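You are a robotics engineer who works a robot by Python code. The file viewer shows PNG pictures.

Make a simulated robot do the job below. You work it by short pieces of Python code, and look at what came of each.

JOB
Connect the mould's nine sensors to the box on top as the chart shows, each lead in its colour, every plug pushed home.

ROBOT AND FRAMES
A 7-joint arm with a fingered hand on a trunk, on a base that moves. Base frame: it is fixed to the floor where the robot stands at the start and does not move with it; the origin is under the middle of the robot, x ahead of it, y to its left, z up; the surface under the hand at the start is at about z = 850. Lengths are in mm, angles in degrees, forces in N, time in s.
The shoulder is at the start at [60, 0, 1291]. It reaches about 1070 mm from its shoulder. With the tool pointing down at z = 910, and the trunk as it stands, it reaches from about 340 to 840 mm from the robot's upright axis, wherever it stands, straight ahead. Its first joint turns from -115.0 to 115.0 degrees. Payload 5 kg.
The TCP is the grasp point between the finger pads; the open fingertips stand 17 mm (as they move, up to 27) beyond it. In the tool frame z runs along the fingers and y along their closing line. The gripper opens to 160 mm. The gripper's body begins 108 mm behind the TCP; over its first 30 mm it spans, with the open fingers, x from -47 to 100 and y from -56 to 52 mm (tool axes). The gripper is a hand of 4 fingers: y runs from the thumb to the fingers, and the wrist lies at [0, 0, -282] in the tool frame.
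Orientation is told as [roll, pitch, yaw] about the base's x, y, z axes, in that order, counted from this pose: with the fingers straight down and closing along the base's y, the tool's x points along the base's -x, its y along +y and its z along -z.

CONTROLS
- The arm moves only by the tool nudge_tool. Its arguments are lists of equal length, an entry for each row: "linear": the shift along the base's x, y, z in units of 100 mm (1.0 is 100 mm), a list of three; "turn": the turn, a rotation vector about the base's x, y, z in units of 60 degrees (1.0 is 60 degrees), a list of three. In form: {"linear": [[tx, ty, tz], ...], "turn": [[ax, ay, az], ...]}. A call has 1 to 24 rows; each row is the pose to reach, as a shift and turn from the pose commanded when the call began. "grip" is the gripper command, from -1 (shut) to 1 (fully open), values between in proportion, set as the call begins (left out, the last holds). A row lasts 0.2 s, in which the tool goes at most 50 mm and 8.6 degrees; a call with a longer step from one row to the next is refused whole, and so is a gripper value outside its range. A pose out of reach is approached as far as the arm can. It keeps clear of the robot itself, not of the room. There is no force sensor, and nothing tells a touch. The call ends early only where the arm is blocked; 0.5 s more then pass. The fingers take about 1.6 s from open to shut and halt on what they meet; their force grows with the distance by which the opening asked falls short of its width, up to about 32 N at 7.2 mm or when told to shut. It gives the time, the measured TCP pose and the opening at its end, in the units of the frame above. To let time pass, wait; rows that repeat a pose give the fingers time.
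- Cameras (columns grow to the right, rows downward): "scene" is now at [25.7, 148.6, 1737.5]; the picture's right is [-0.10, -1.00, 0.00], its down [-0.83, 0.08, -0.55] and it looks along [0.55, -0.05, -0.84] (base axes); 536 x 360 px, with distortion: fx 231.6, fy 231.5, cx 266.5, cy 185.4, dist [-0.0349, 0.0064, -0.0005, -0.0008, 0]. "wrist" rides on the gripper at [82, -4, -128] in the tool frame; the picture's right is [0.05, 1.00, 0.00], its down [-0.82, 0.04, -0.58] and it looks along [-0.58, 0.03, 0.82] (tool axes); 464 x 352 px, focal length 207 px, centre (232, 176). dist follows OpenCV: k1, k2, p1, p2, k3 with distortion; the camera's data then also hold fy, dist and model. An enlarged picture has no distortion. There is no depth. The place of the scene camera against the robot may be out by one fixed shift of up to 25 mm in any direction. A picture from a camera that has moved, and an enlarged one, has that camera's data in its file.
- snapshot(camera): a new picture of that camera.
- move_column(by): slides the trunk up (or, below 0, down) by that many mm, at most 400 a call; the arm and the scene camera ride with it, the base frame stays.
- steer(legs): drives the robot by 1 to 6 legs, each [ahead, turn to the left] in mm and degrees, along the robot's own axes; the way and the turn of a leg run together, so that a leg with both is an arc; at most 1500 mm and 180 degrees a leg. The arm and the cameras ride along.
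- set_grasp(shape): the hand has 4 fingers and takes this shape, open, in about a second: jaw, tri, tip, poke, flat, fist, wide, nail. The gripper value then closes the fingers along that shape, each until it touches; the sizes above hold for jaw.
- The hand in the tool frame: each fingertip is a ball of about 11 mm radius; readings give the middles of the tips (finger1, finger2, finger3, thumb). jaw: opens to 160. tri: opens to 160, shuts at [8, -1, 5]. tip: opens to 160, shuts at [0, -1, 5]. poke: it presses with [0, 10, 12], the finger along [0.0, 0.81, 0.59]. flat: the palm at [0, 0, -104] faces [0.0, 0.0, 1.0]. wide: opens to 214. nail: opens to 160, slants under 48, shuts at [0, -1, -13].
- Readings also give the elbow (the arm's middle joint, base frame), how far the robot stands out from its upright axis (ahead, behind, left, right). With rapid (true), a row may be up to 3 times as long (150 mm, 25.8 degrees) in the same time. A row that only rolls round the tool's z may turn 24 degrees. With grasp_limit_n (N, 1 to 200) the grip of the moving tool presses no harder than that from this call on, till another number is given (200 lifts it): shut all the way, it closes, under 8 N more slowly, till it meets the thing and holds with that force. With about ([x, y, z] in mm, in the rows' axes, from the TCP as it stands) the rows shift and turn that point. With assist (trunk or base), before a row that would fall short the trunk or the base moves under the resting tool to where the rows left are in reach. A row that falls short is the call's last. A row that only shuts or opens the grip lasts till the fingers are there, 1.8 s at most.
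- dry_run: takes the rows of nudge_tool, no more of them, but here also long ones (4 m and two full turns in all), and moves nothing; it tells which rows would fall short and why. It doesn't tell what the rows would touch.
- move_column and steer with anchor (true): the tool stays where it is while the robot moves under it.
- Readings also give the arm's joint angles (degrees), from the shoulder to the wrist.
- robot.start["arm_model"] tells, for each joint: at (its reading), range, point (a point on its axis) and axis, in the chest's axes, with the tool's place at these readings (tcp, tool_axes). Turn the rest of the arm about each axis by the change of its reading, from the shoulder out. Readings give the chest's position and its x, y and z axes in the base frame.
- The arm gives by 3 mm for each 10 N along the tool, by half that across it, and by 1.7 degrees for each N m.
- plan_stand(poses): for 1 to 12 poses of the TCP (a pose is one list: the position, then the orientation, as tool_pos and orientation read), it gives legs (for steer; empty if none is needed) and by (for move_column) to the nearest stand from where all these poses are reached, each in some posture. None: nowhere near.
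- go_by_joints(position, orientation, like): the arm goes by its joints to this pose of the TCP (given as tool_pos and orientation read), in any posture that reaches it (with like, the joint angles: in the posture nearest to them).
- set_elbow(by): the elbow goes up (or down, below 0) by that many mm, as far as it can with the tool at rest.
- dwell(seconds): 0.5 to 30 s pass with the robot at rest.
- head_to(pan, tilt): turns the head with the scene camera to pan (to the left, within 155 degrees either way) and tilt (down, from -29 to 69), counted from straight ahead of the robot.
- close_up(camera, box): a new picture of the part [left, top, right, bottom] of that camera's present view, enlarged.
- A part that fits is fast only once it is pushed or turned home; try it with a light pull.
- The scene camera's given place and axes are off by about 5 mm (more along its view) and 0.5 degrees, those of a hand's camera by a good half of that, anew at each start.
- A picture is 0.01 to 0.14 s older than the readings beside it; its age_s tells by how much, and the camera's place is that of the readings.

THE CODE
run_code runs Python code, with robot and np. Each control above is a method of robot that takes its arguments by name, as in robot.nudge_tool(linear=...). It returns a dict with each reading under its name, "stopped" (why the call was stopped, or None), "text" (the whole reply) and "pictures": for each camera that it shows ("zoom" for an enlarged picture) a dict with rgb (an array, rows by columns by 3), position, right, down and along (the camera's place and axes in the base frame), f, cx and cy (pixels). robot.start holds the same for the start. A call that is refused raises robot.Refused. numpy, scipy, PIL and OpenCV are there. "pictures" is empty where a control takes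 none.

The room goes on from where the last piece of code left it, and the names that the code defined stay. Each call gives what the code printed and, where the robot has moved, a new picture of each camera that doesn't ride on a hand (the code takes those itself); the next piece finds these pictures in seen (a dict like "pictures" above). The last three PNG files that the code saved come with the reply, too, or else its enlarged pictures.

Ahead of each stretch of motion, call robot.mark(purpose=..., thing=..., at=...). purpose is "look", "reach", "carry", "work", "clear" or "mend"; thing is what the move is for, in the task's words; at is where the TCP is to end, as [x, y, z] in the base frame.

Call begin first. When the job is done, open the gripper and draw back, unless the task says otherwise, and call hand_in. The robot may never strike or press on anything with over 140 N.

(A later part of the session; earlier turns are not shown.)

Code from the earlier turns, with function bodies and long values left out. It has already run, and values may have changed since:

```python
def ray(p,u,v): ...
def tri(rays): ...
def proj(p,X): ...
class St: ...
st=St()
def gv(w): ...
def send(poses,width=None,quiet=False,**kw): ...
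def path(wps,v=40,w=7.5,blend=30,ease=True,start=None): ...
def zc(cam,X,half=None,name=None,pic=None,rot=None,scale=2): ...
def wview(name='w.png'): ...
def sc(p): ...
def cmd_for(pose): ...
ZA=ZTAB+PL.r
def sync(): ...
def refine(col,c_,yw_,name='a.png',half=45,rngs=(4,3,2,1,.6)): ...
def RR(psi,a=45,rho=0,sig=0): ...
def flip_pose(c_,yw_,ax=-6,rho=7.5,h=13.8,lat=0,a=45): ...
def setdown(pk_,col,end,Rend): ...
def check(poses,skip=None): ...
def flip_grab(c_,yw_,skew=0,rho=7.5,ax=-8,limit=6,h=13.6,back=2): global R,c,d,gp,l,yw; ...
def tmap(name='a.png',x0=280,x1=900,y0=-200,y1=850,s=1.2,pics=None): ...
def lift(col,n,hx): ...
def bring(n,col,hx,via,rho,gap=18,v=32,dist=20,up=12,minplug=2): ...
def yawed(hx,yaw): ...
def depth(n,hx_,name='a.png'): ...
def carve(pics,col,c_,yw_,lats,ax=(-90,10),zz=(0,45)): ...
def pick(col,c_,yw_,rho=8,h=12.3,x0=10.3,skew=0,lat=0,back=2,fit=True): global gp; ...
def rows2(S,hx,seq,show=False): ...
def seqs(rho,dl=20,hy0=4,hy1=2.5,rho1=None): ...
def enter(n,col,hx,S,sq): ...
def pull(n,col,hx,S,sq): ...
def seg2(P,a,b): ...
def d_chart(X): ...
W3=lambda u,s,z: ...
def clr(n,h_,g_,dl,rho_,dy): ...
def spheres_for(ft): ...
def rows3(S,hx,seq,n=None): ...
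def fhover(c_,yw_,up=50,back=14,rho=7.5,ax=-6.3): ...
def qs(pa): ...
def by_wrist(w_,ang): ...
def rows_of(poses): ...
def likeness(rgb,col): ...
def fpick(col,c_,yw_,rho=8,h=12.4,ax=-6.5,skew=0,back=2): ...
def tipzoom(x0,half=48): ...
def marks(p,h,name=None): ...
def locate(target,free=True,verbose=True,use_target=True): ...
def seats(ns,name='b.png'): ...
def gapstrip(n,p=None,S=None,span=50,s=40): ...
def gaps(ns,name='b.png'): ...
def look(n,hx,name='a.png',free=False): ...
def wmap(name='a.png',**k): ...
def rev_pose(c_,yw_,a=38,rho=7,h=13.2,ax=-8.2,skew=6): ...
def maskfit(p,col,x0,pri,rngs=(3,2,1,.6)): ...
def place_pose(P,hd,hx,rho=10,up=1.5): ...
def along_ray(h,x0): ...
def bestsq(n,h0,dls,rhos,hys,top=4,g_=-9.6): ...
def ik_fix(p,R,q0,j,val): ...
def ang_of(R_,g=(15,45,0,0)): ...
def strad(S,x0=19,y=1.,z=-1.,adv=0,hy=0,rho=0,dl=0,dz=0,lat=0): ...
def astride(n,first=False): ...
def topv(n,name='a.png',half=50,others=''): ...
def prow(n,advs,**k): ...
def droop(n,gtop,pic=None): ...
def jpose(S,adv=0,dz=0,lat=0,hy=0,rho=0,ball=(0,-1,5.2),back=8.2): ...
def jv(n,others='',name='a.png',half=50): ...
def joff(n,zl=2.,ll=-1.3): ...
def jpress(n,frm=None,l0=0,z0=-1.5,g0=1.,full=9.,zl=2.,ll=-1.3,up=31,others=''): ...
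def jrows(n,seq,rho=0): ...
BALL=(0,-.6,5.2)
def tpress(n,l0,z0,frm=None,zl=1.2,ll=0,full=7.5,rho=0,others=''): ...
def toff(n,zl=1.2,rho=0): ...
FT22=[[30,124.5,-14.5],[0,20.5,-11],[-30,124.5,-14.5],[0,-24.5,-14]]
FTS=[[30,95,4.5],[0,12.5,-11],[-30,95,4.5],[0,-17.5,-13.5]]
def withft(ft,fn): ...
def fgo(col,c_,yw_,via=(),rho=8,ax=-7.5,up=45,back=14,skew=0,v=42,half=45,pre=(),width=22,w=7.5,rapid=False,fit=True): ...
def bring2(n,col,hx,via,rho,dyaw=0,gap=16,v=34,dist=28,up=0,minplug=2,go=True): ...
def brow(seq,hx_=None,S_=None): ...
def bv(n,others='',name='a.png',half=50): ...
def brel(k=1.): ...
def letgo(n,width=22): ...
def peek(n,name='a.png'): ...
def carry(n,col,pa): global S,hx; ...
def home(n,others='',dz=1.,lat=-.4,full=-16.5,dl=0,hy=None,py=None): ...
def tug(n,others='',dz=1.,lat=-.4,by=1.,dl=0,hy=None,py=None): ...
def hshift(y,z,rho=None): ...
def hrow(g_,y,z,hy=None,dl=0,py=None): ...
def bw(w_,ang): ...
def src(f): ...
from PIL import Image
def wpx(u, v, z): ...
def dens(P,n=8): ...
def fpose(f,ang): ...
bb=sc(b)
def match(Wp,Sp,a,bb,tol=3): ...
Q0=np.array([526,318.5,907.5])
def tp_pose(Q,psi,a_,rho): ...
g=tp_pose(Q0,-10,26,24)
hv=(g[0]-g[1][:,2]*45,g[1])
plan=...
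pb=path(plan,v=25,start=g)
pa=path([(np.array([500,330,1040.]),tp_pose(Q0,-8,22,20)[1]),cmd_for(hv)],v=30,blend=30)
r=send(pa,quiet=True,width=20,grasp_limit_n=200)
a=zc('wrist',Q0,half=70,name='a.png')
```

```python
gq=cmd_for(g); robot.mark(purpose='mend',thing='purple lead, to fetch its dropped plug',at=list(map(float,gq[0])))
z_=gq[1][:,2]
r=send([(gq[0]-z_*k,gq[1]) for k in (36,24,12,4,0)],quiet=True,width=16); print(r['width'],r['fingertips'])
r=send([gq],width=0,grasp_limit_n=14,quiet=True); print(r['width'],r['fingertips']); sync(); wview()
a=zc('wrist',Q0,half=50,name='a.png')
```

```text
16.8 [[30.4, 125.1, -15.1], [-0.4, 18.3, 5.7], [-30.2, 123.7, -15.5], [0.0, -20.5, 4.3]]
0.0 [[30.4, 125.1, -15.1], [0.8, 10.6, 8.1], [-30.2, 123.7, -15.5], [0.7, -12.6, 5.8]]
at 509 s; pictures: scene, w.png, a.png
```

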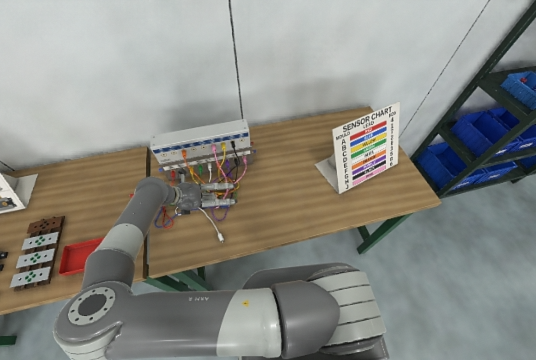

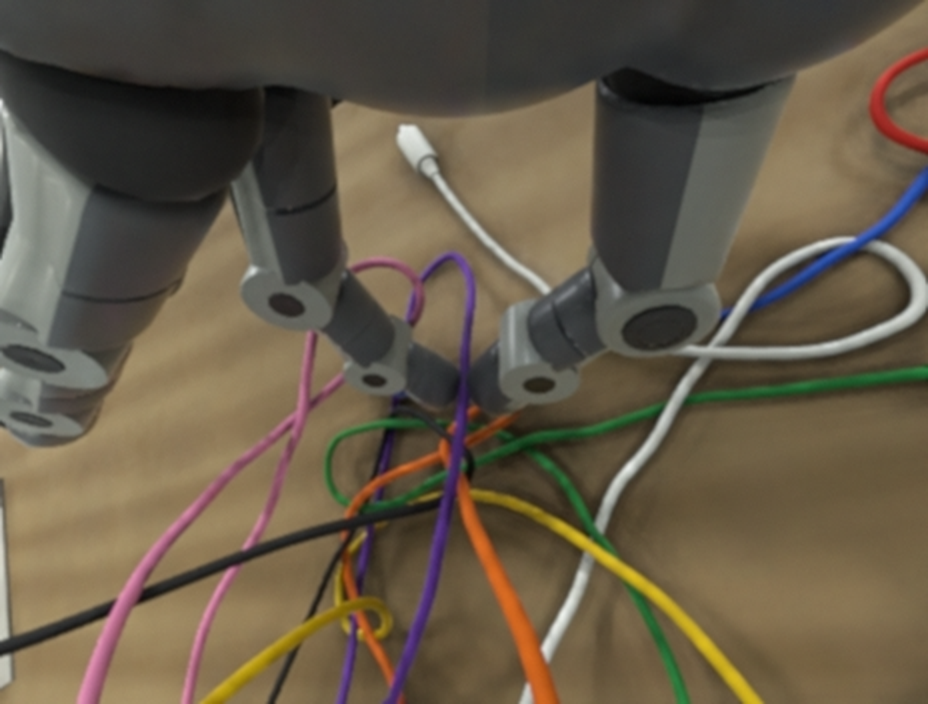

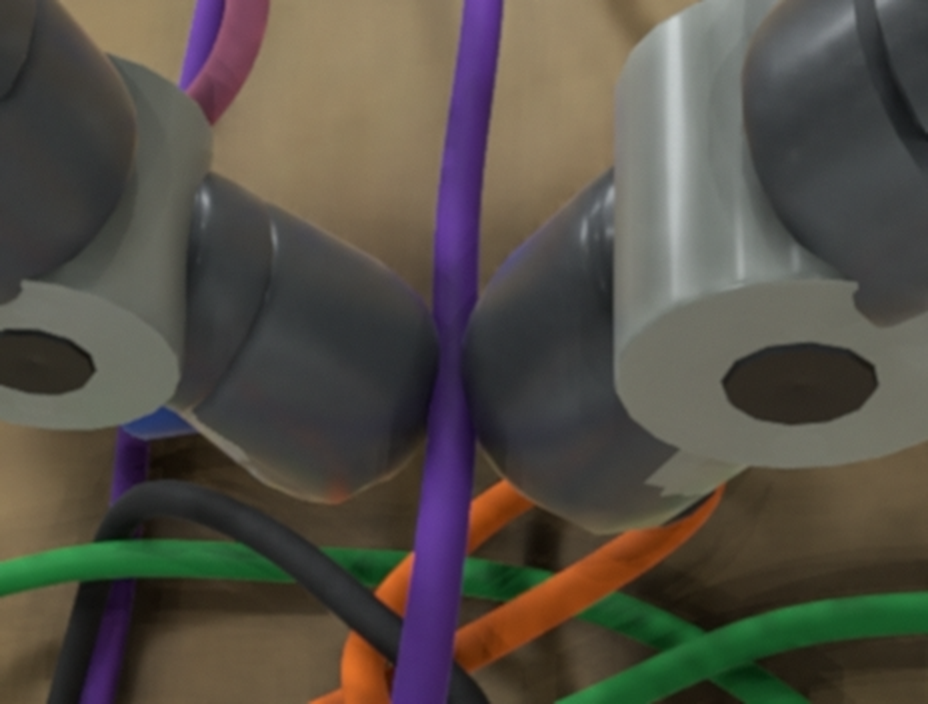

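```python
robot.mark(purpose='mend',thing='purple lead, to lay its plug on free table',at=list(map(float,plan[1][0])))
pa=path([tp_pose([505,326,945],-10,26,24),tp_pose([465,336,990],-10,24,24),tp_pose([410,338,1040],-10,20,20)],v=24,blend=20); check(pa)
r=send(pa,quiet=True); print(r['width'],r['fingertips']); sync(); wview()
b=zc('scene',[520,280,930],half=60,name='b.png')
```

```text
clearance {'table': (40.3, 'th', 0), 'mould': (117.2, 'cam', 0), 'chart': (414.5, 'f1', 0), 'plugs': (83.3, 'cam', 0)} rows 9 | every row is in reach
0.0 [[30.3, 93.5, 4.1], [0.4, 9.4, 7.0], [-30.0, 93.8, 4.4], [0.8, -12.8, 4.5]]
at 513 s; pictures: scene, w.png, b.png
```

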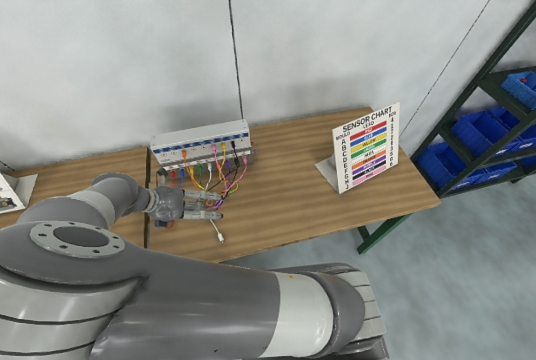

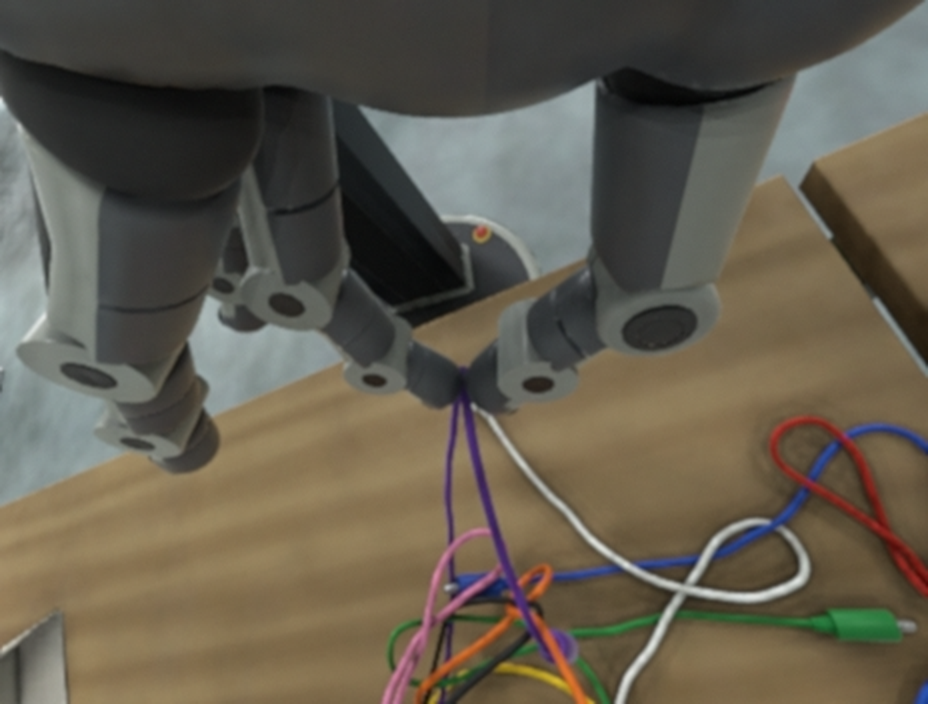

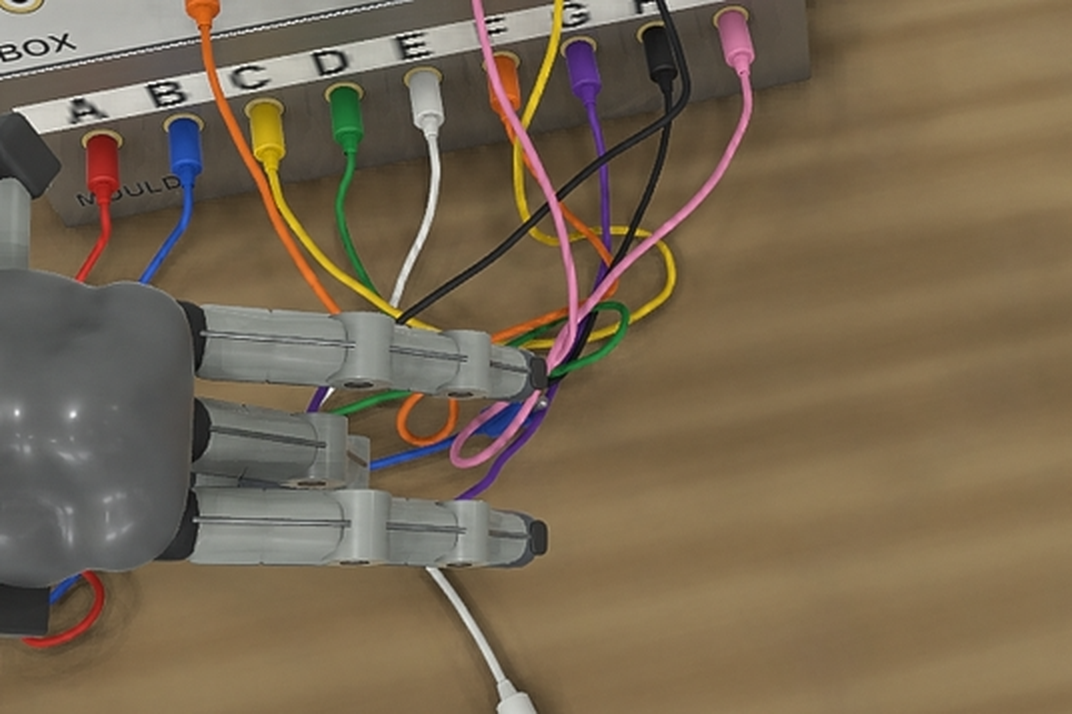

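```python
p=robot.snapshot(camera='wrist')['pictures']['wrist']
z=robot.close_up(camera='wrist',box=[464-(680/2),352-352,464-(400/2),352-(490/2)])['pictures']['zoom']
Image.fromarray(z['rgb']).rotate(180).resize((928,704),Image.LANCZOS).save('a.png'); a=z
z=zc('wrist',st.tp+st.tR@np.array(BALL),half=39,name='c.png')
```

```text
at 513 s; pictures: a.png, c.png
```

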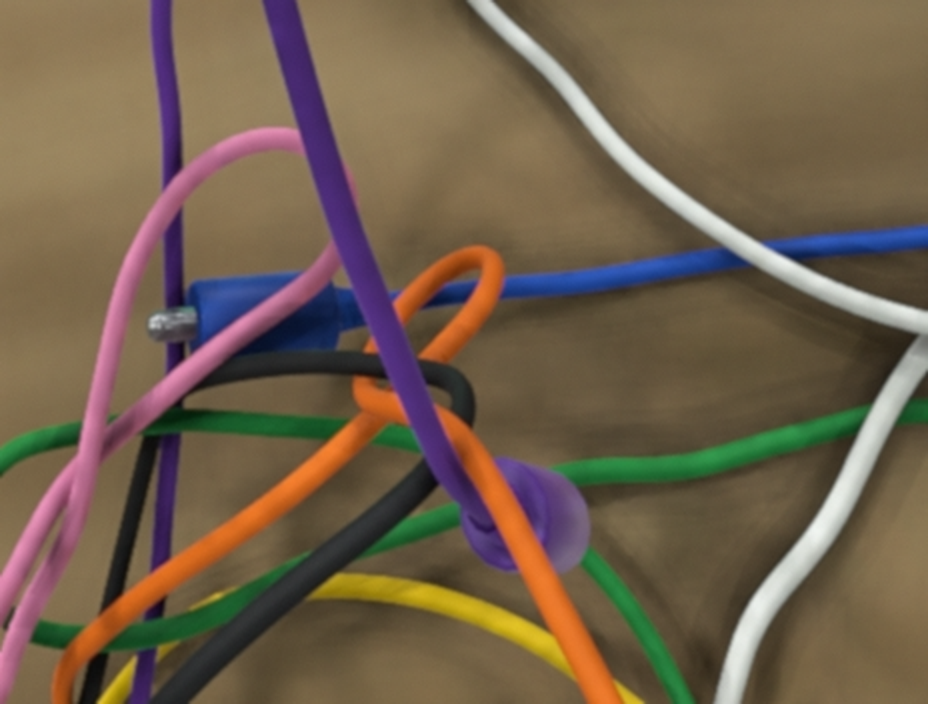

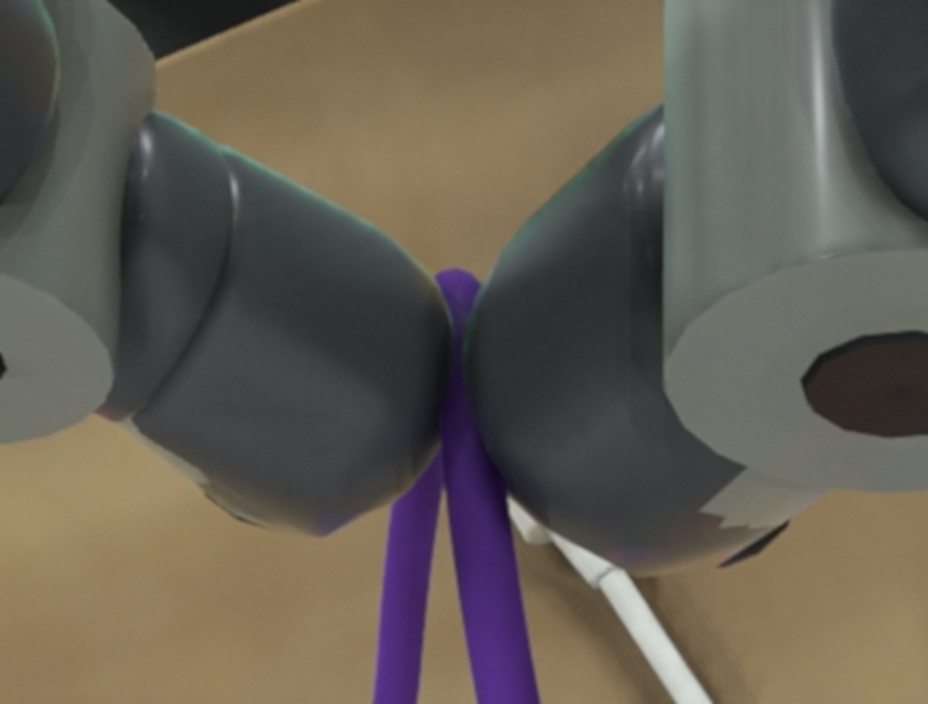

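```python
u,v=wpx(505,515,a); o,d_=ray(a,u,v); print('plug rear',(o+d_*(a['f']*2*15/95)).round(0))
robot.mark(purpose='mend',thing='purple lead, to free its plug from the orange lead',at=[565,308,1075])
pa=path([tp_pose([470,332,1045],-10,20,20),tp_pose([535,316,1062],-10,22,18),tp_pose([572,306,1072],-10,24,16)],v=24,blend=20); check(pa)
r=send(pa,quiet=True); print(r['width'],r['fingertips']); sync(); wview()
b=zc('scene',[560,290,950],half=50,name='b.png')
```

```text
plug rear [515. 343. 982.]
clearance {'table': (173.4, 'th', 0), 'mould': (108.8, 'th', 8), 'chart': (391.1, 'f1', 8), 'plugs': (90.6, 'th', 8)} rows 9 | every row is in reach
0.0 [[30.3, 93.5, 4.1], [0.4, 9.4, 7.0], [-30.0, 93.8, 4.4], [0.8, -12.8, 4.5]]
at 517 s; pictures: scene, w.png, b.png
```

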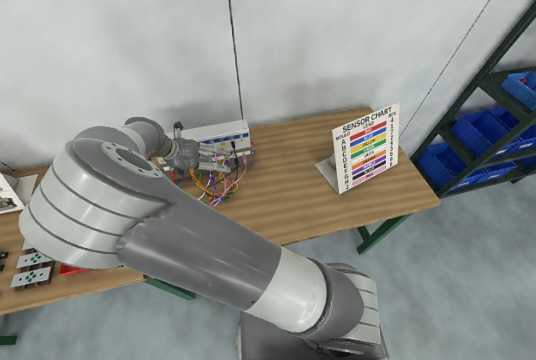

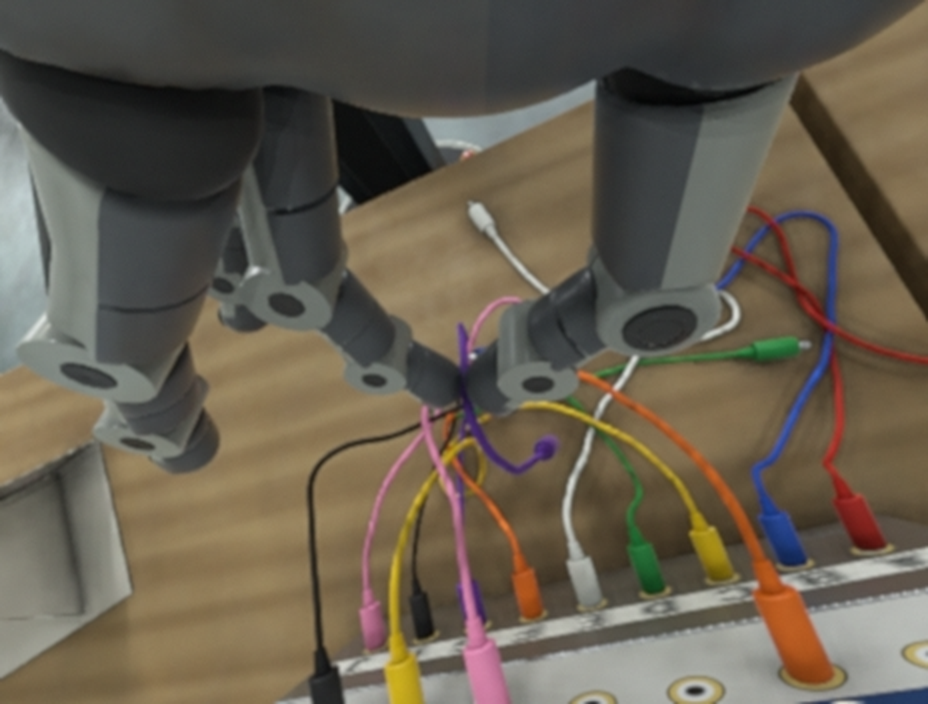

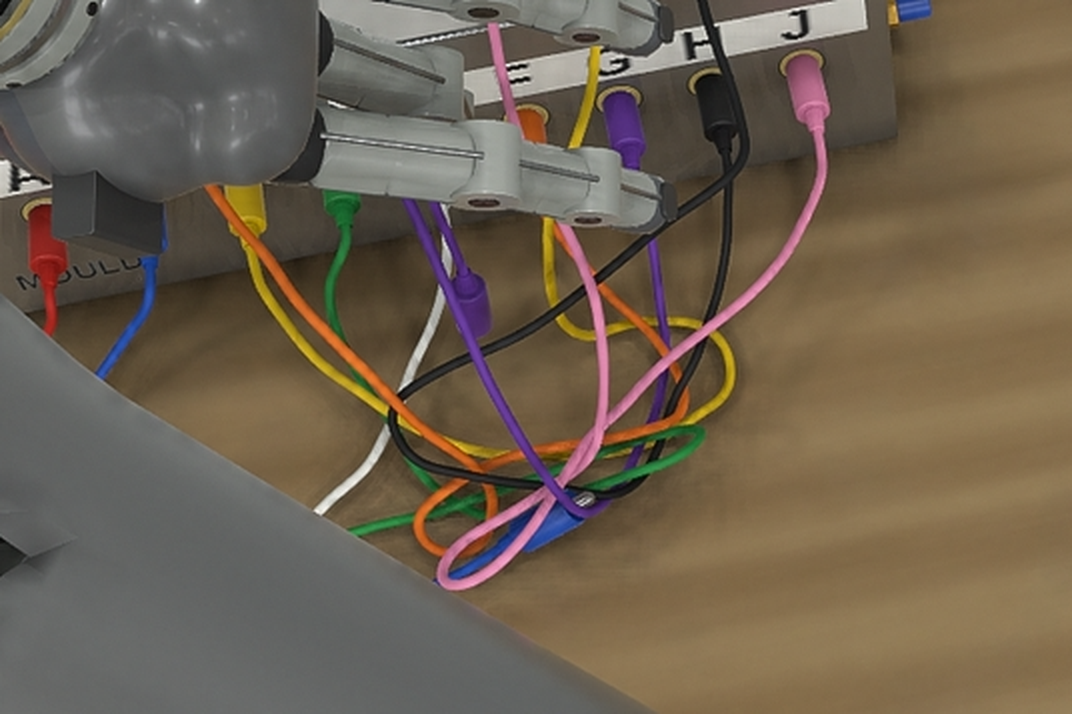

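```python
p=robot.snapshot(camera='wrist')['pictures']['wrist']; bb=sc(b)
print('plug',tri([ray(p,464-546/2,352-448/2),ray(bb,472/2,305/2)]))
match([(590,378),(640,407),(700,470),(745,530)],[(210,190),(260,260),(330,340),(400,405),(440,445),(480,470)],p,bb)
match([(315,470),(350,447),(400,432),(440,415)],[(740,150),(700,205),(600,275),(500,340),(430,375),(395,410),(405,450)],p,bb)
print(st.tp+st.tR@np.array(BALL))
```

```text
plug (array([602.3, 310. , 926.9]), [5.0, 5.0])
(590, 378) [([564.0, 351.0, 976.0], 0.6)]
(640, 407) [([586.0, 371.0, 999.0], 0.7)]
(700, 470) [([619.0, 391.0, 996.0], 1.1)]
(745, 530) []
(315, 470) [([597.0, 194.0, 1015.0], 1.1)]
(350, 447) [([585.0, 211.0, 1003.0], 1.1)]
(400, 432) [([580.0, 236.0, 987.0], 1.6)]
(440, 415) [([573.0, 257.0, 976.0], 1.6)]
[ 572.5  305.8 1072.8]
at 517 s; pictures: none, as the robot has not moved
```

```python
robot.mark(purpose='mend',thing='purple lead, to lay its plug on free table',at=[440,160,1060])
pa=path([tp_pose([564,304,1120],-10,22,15),tp_pose([515,296,1134],-10,20,14),tp_pose([445,272,1118],-14,18,13),tp_pose([412,215,1085],-20,18,12),tp_pose([440,155,1062],-28,20,12)],v=24,blend=20); check(pa); print(qs(pa).round(0)[::4])
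r=send(pa,quiet=True); print(r['width'],r['fingertips']); sync(); wview()
b=zc('scene',[500,220,900],half=65,name='b.png')
```

```text
clearance {'table': (199.7, 'th', 14), 'mould': (109.7, 'th', 0), 'chart': (321.9, 'f1', 14), 'plugs': (93.9, 'th', 0)} rows 15 | every row is in reach
[[-76.  44. -44.  98. -13.  51. 125.]
 [-82.  33. -47. 105. -16.  56. 125.]
 [-91.  27. -50. 119. -16.  52. 135.]
 [-89.  27. -53. 128. -12.  42. 141.]]
0.0 [[30.3, 93.5, 4.1], [0.4, 9.4, 7.0], [-30.0, 93.8, 4.4], [0.8, -12.8, 4.5]]
at 520 s; pictures: scene, w.png, b.png
```

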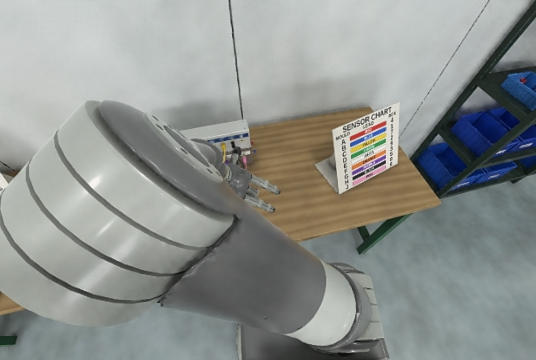

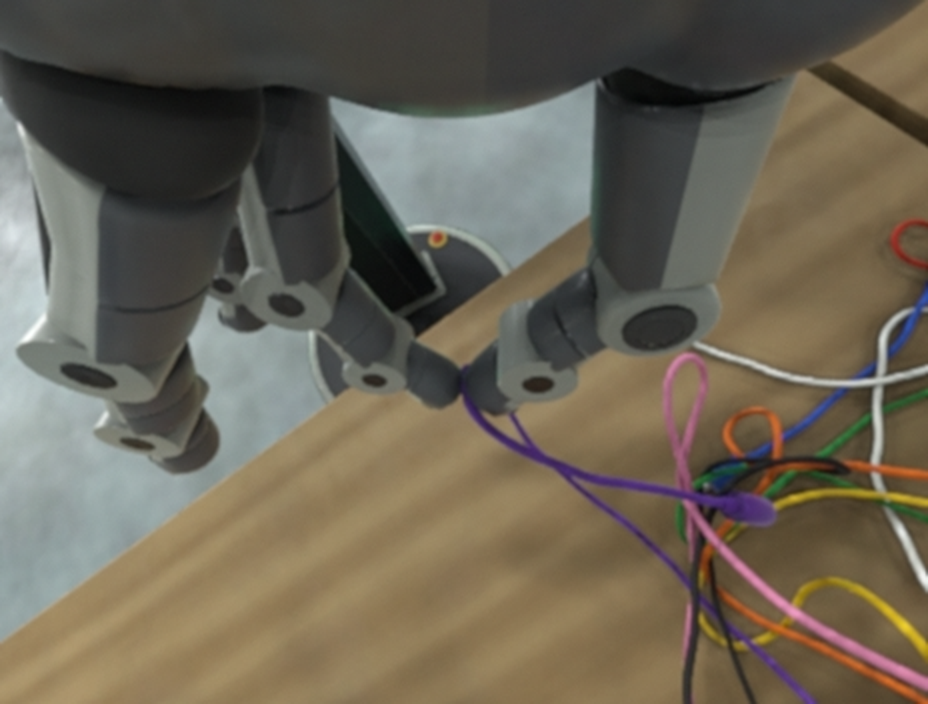

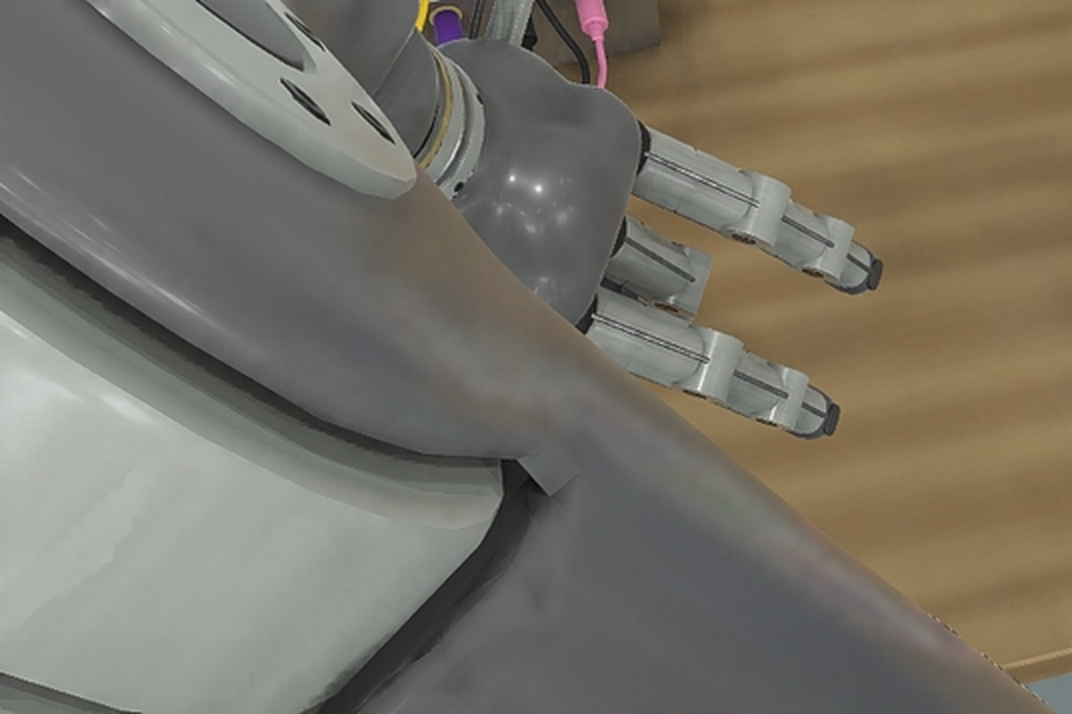

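```python
z=robot.close_up(camera='wrist',box=[464-(900/2),352-(650/2),464-(560/2),352-(392/2)])['pictures']['zoom']
Image.fromarray(z['rgb']).rotate(180).resize((928,704),Image.LANCZOS).save('a.png'); a=z; print(a['f'],st.last['joint angles'],st.last['elbow'])
```

```text
565.5 [-84.8, 29.5, -53.3, 128.8, -9.4, 39.3, 140.1] [112.3, 204.4, 1614.7]
at 520 s; pictures: a.png
```

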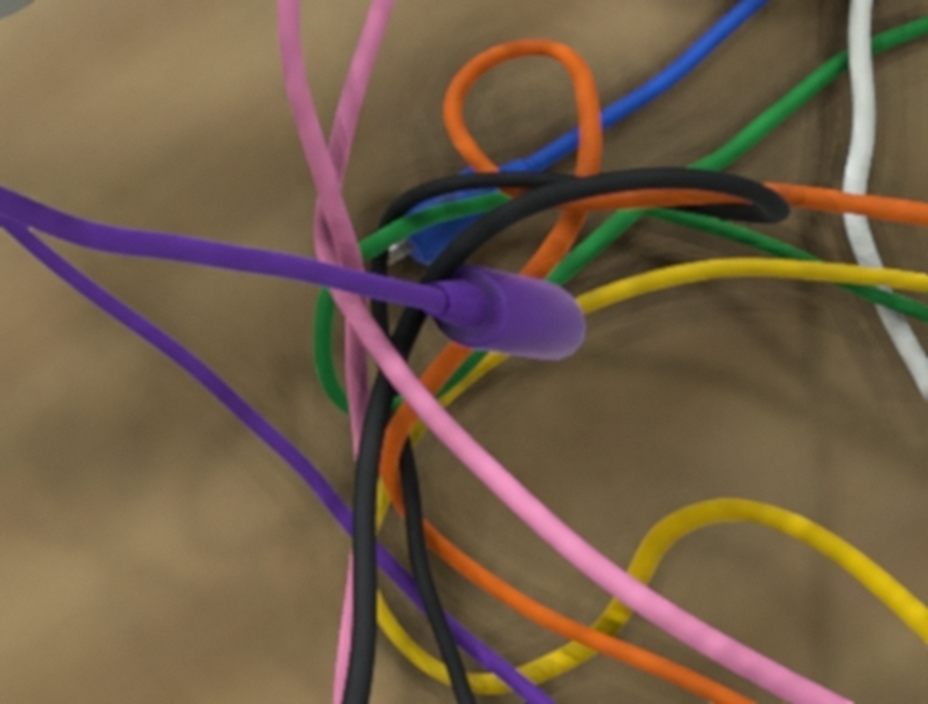

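```python
for (u_,v_,D,w_) in ((478,305,15,82),(560,322,15,76),(410,320,4,23),(370,450,4,25),(360,650,4,27),(600,185,4,22),(770,205,4,20),(350,290,4,25),(200,255,4,27)):
    o,d_=ray(a,*wpx(u_,v_,a)); print((u_,v_),(o+d_*(a['f']*2*D/w_)/(d_@a['along'])).round(0))
print(a['position'],st.tp+st.tR@np.array(BALL))
```

```text
(478, 305) [536. 239. 968.]
(560, 322) [549. 257. 945.]
(410, 320) [531. 224. 982.]
(370, 450) [542. 205. 997.]
(360, 650) [ 562.  187. 1005.]
(600, 185) [526. 269. 971.]
(770, 205) [548. 306. 938.]
(350, 290) [ 519.  214. 1004.]
(200, 255) [ 503.  194. 1026.]
[ 485.3  171.5 1212.7] [ 440.5  155.1 1062.6]
at 520 s; pictures: none, as the robot has not moved
```

```python
robot.mark(purpose='mend',thing='purple lead, to free its plug from the black lead',at=[560,298,1170])
pa=path([tp_pose([500,225,1085],-20,22,13),tp_pose([566,296,1090],-10,24,15),tp_pose([566,300,1125],-10,28,15),tp_pose([556,299,1172],-10,32,15)],v=26,blend=16); check(pa); print(qs(pa).round(0)[::4])
r=send(pa,quiet=True); print(r['width'],r['joint angles'],r['elbow']); sync(); wview()
b=zc('scene',[570,280,1000],half=55,name='b.png')
```

```text
clearance {'table': (201.2, 'th', 0), 'mould': (119.8, 'th', 8), 'chart': (322.8, 'f1', 0), 'plugs': (114.0, 'th', 7)} rows 12 | every row is in reach
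[[-85.  30. -53. 127. -10.  40. 140.]
 [-81.  36. -48. 113. -12.  46. 133.]
 [-79.  40. -46. 102. -15.  49. 128.]]
0.0 [-88.8, 34.7, -53.9, 105.0, -22.2, 50.0, 131.6] [98.5, 239.1, 1592.7]
at 524 s; pictures: scene, w.png, b.png
```

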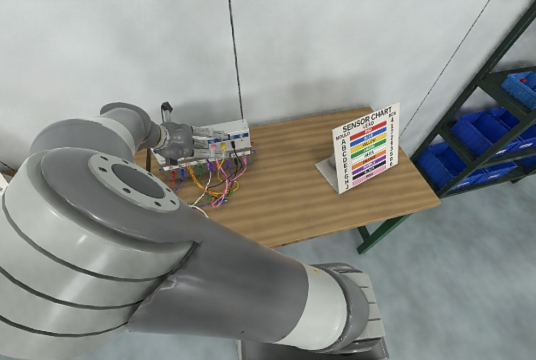

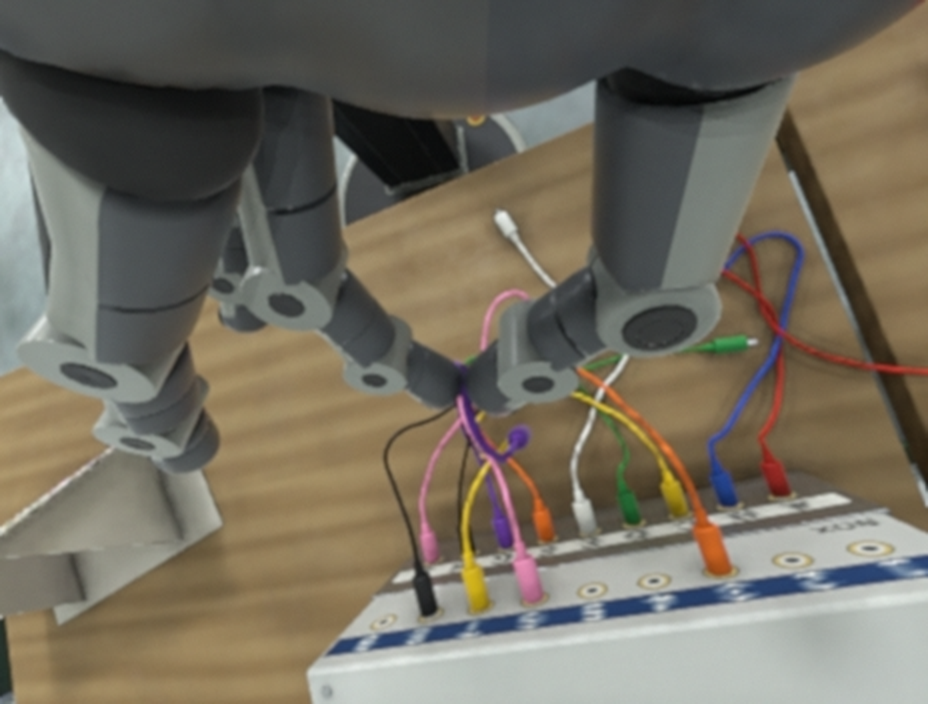

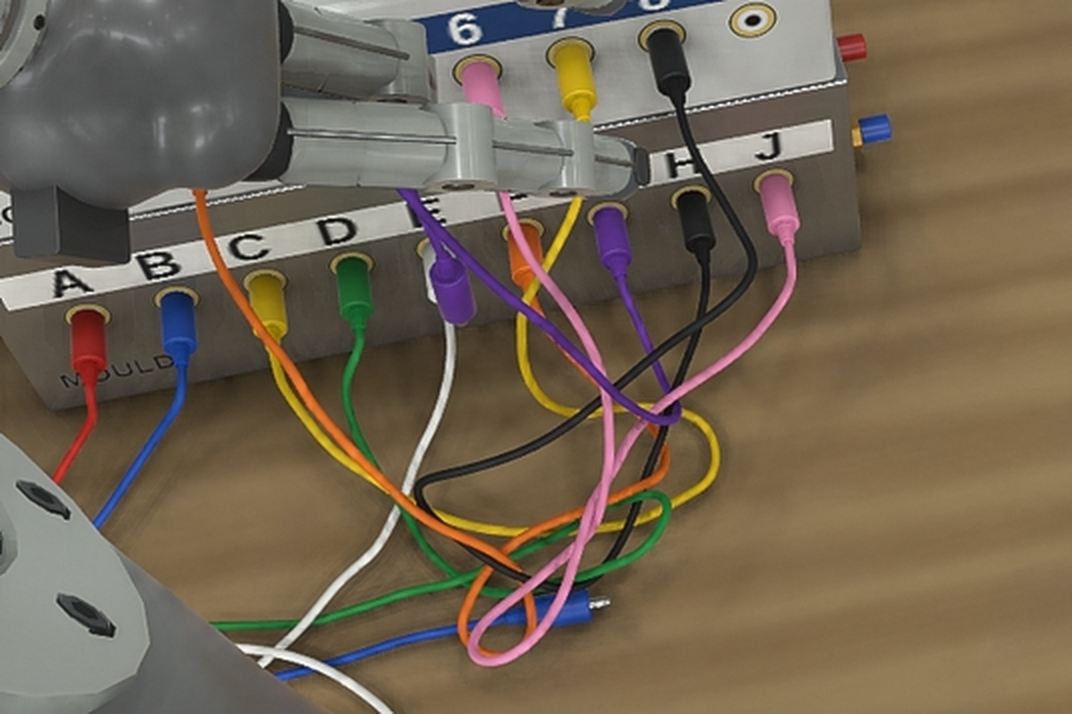

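```python
robot.mark(purpose='mend',thing='purple lead, to lay its plug on free table',at=[385,160,878])
pa=path([tp_pose([480,282,1155],-12,28,15),tp_pose([440,205,1150],-18,24,14),tp_pose([462,125,1105],-26,22,13),tp_pose([505,82,1040],-30,24,12)],v=30,blend=22); check(pa); print(qs(pa).round(0)[::4])
r=send(pa,quiet=True); print(r['width'],r['joint angles'],r['elbow']); sync(); wview()
```

```text
clearance {'table': (177.7, 'th', 12), 'mould': (159.1, 'th', 0), 'chart': (225.9, 'f1', 12), 'plugs': (159.7, 'th', 12)} rows 13 | every row is in reach
[[ -90.   34.  -54.  106.  -22.   51.  132.]
 [-100.   25.  -60.  120.  -24.   52.  139.]
 [ -90.   24.  -61.  128.  -19.   43.  139.]
 [ -71.   35.  -51.  128.   -7.   29.  137.]]
0.0 [-70.6, 34.9, -50.2, 127.4, -8.1, 28.9, 137.5] [173.2, 215.6, 1592.9]
at 528 s; pictures: scene, w.png
```

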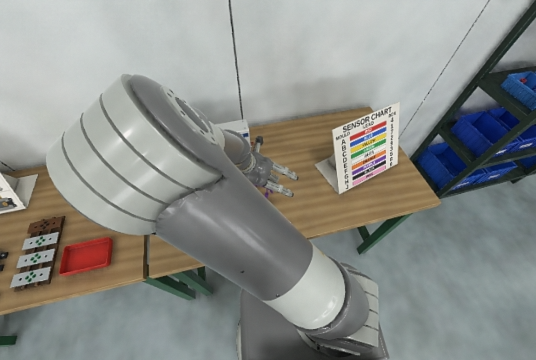

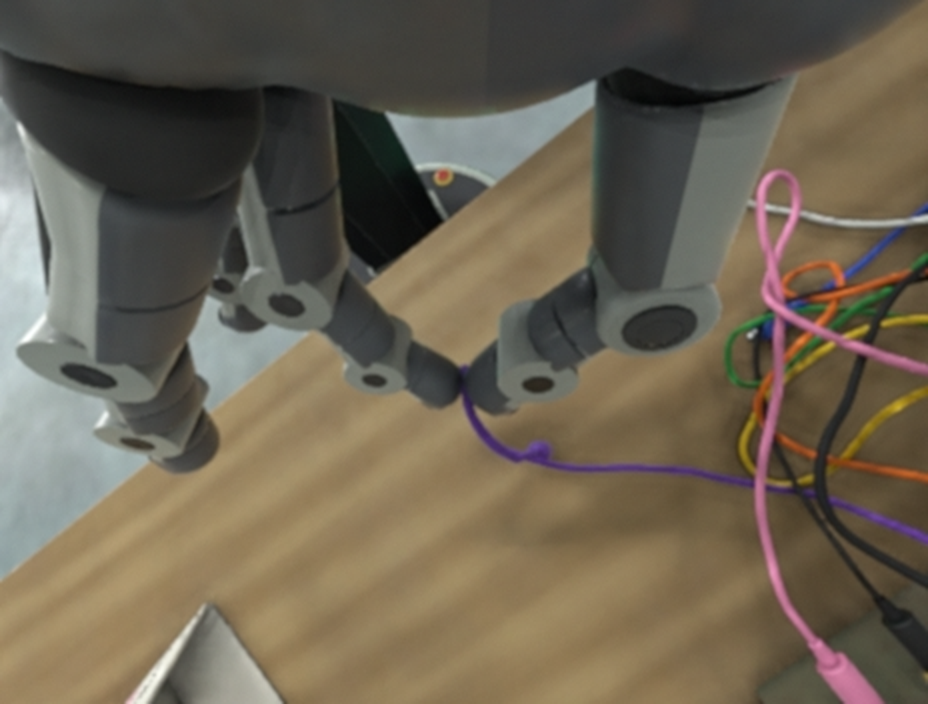

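```python
pa=path([tp_pose([492,84,1005],-30,24,12),tp_pose([452,98,950],-28,22,12),tp_pose([392,122,882],-25,22,12)],v=22,blend=20); check(pa); print(qs(pa).round(0)[::3])
robot.mark(purpose='mend',thing='purple lead, to lay its plug on free table',at=list(map(float,pa[-1][0])))
r=send(pa,quiet=True); print(r['width'],r['joint angles'],r['elbow']); sync(); wview()
```

```text
clearance {'table': (19.7, 'th', 10), 'mould': (189.1, 'th', 0), 'chart': (226.6, 'f1', 0), 'plugs': (159.9, 'th', 0)} rows 11 | every row is in reach
[[-70.  36. -49. 128.  -7.  27. 139.]
 [-69.  41. -43. 131.  -2.  19. 142.]
 [-69.  45. -38. 134.   3.  11. 146.]
 [-72.  51. -33. 136.   8.   4. 151.]]
0.0 [-73.5, 51.8, -32.7, 135.9, 11.4, 3.7, 150.1] [176.1, 304.8, 1502.9]
at 530 s; pictures: scene, w.png
```

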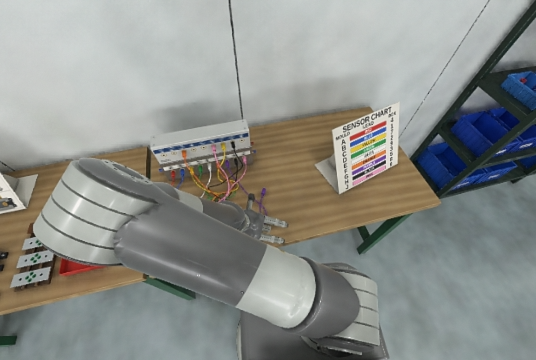

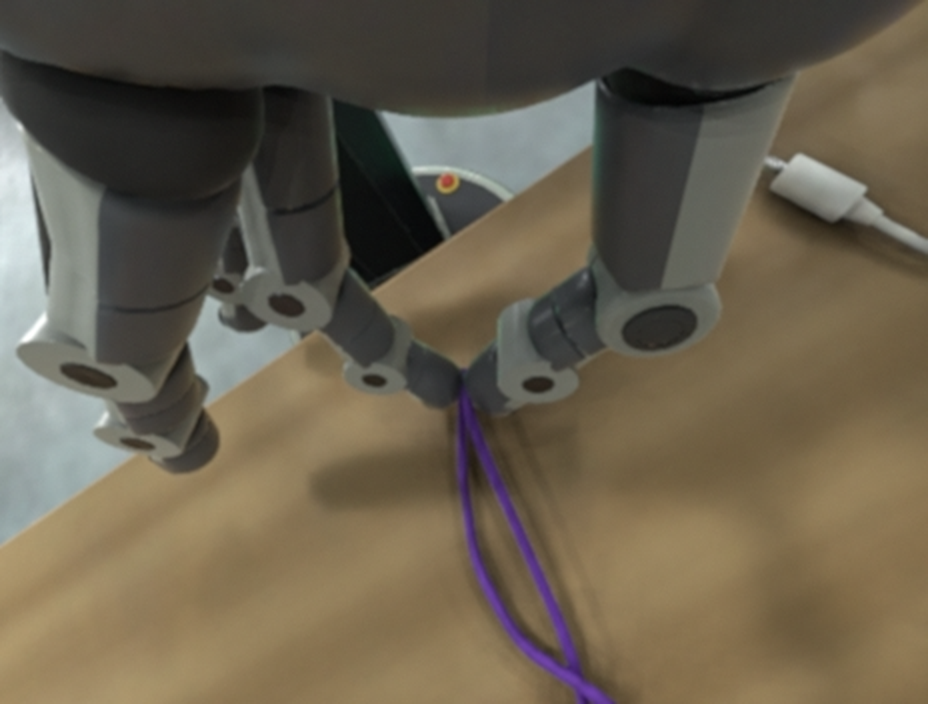

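```python
b=zc('scene',[500,130,860],half=40,name='b.png'); tmap('c.png',280,860,-220,760,1.1)
```

```text
at 530 s; pictures: b.png, c.png
```

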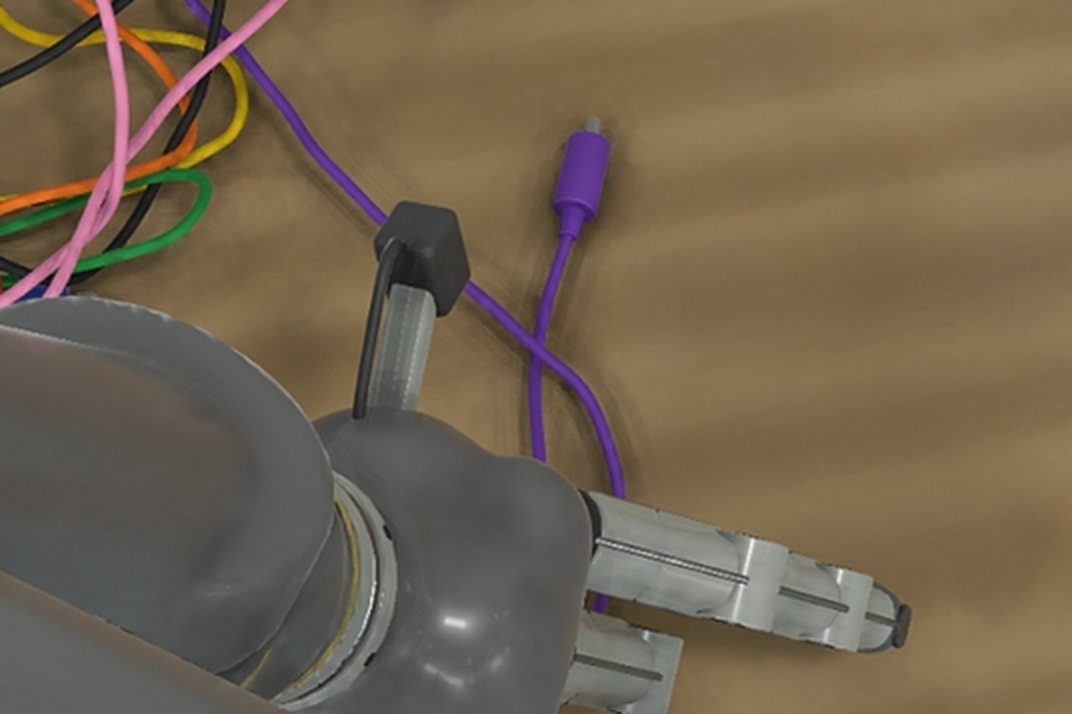

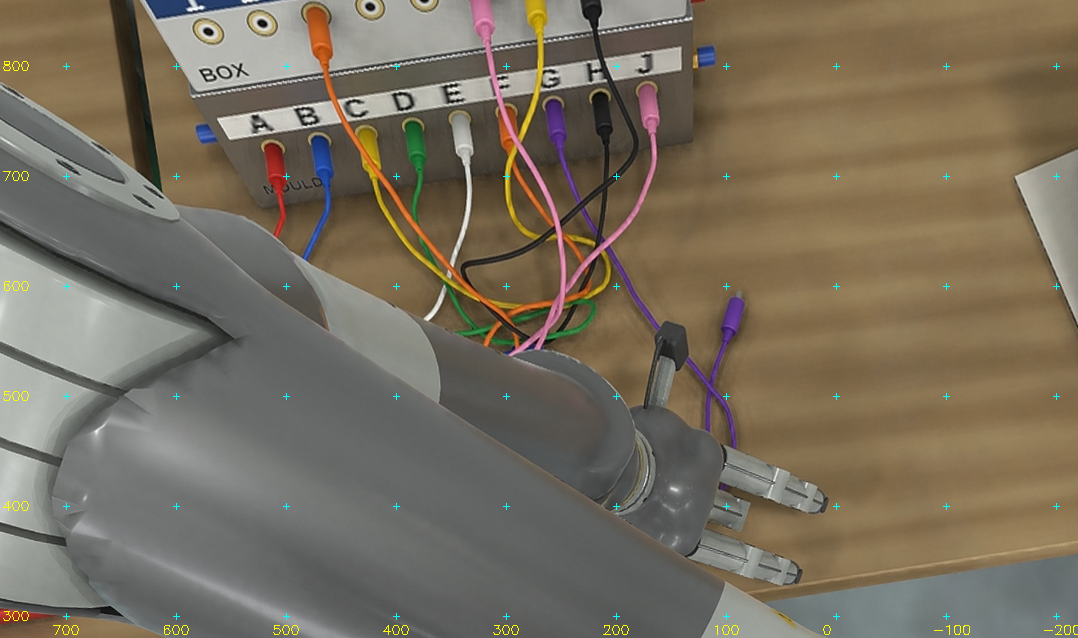

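```python
Rn=RR(-18,38,-9,180); end=np.array([490,115,965.])
robot.mark(purpose='clear',thing='purple lead',at=list(map(float,end)))
s0=(st.p+[0,0,-6],st.R)
pa=[s0,(st.p+[0,0,-4],st.R)]+path([(st.p+[6,-1,35],st.R),(end,Rn)],start=(st.p+[0,0,-4],st.R),v=32,blend=22); check(pa); print(qs(pa).round(0)[::2])
r=send(pa,quiet=True,width=30,grasp_limit_n=200); print(r['width'],r['joint angles'],r['elbow'])
robot.mark(purpose='reach',thing='purple plug',at=[562,95,866])
r=robot.set_grasp(shape='nail'); st.last=r; sync(); wview()
b=zc('scene',[520,110,860],half=40,name='b.png'); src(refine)
```

```text
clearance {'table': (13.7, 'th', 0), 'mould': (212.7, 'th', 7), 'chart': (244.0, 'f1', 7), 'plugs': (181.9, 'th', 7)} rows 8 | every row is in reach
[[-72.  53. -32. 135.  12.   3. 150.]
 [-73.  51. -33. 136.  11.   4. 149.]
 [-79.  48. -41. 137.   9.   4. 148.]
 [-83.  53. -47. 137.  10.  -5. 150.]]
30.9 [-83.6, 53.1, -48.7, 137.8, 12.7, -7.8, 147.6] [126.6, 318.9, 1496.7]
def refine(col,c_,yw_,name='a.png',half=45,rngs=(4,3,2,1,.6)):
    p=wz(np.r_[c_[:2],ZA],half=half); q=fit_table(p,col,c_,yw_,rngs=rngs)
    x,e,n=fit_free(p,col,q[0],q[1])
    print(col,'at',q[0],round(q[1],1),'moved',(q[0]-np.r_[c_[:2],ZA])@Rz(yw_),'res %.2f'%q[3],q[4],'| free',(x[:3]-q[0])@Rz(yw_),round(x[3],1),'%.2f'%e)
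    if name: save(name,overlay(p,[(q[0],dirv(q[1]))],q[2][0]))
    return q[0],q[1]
at 533 s; pictures: scene, w.png, b.png
```

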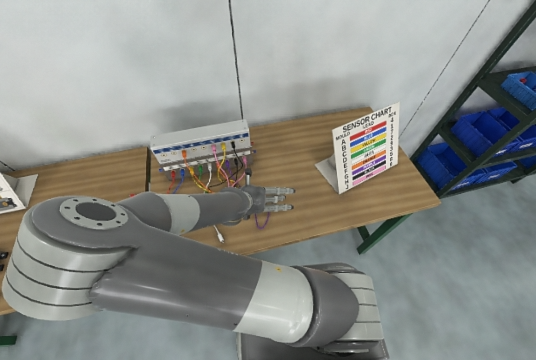

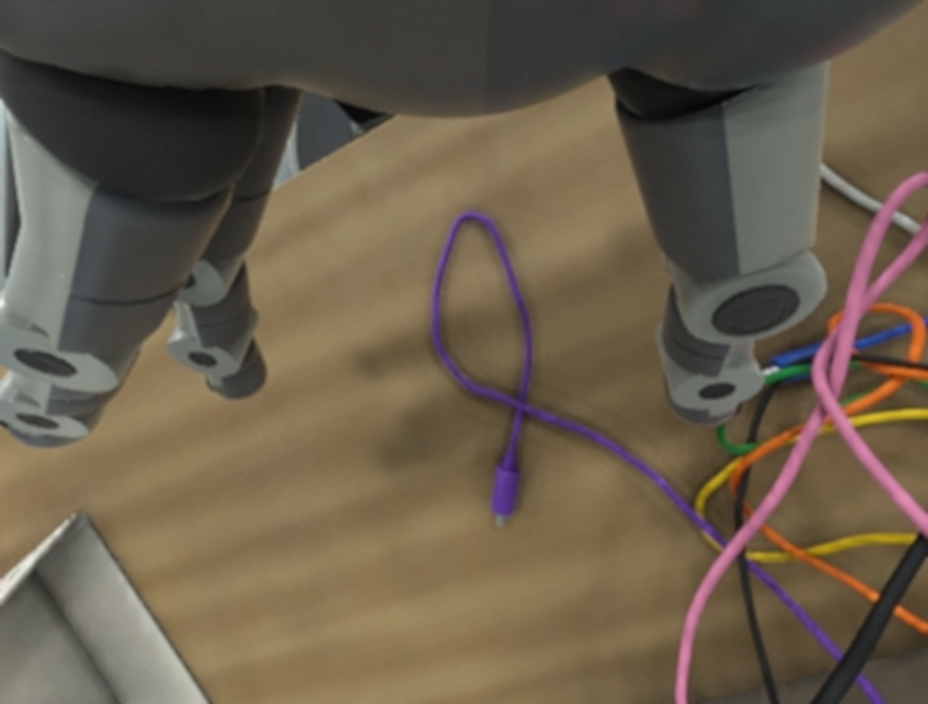

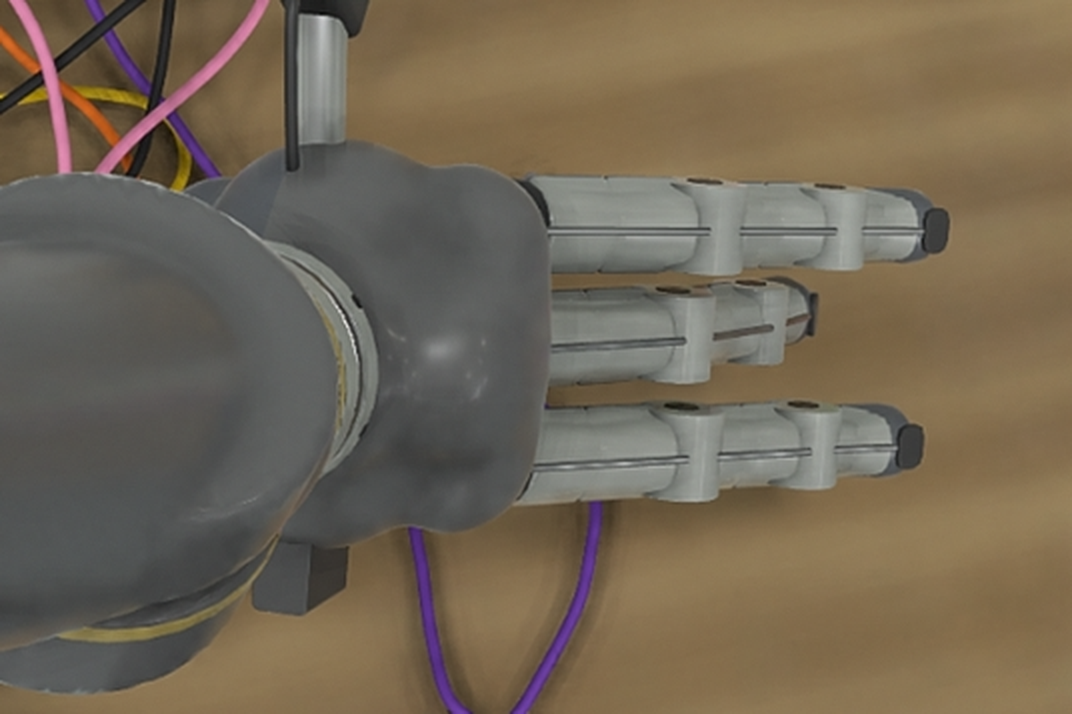

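```python
p=robot.snapshot(camera='wrist')['pictures']['wrist']
o,d_=ray(p,464-505/2,352-490/2); c0=o+d_*(ZA-o[2])/d_[2]; print(c0)
c_,yw_=refine('purple',c0,-22,half=39); print(c_,yw_)
c_,yw_=fgo('purple',c_,yw_,rho=8,width=23,v=11,ax=-7)
print(st.last['fingertips'])
```

```text
[572.6  97.  856.6]
purple at [572.   99.3 856.6] -24.0 moved [-1.4  1.9  0. ] res 0.33 105 | free [-0.8  0.1  1.8] -24.0 0.14
[572.   99.3 856.6] -24.021842450272842
clearance {'table': (3.2, 'th', 9), 'mould': (144.7, 'th', 9), 'chart': (201.6, 'f1', 9), 'plugs': (113.7, 'th', 9)} rows 10 | every row is in reach
39.1 [-79.0, 69.9, -45.6, 125.9, 28.6, -9.1, 146.1] [158.1, 362.1, 1394.4]
purple at [572.7  99.6 856.6] -24.1 moved [0.6 0.6 0. ] res 0.38 105 | free [-0.4  0.1  1.2] -24.1 0.18
[[30.1, 124.4, -13.6], [-0.5, 23.0, -11.5], [-30.3, 121.1, -11.5], [-0.1, -32.1, -14.1]]
at 536 s; pictures: scene, w.png, a.png
```

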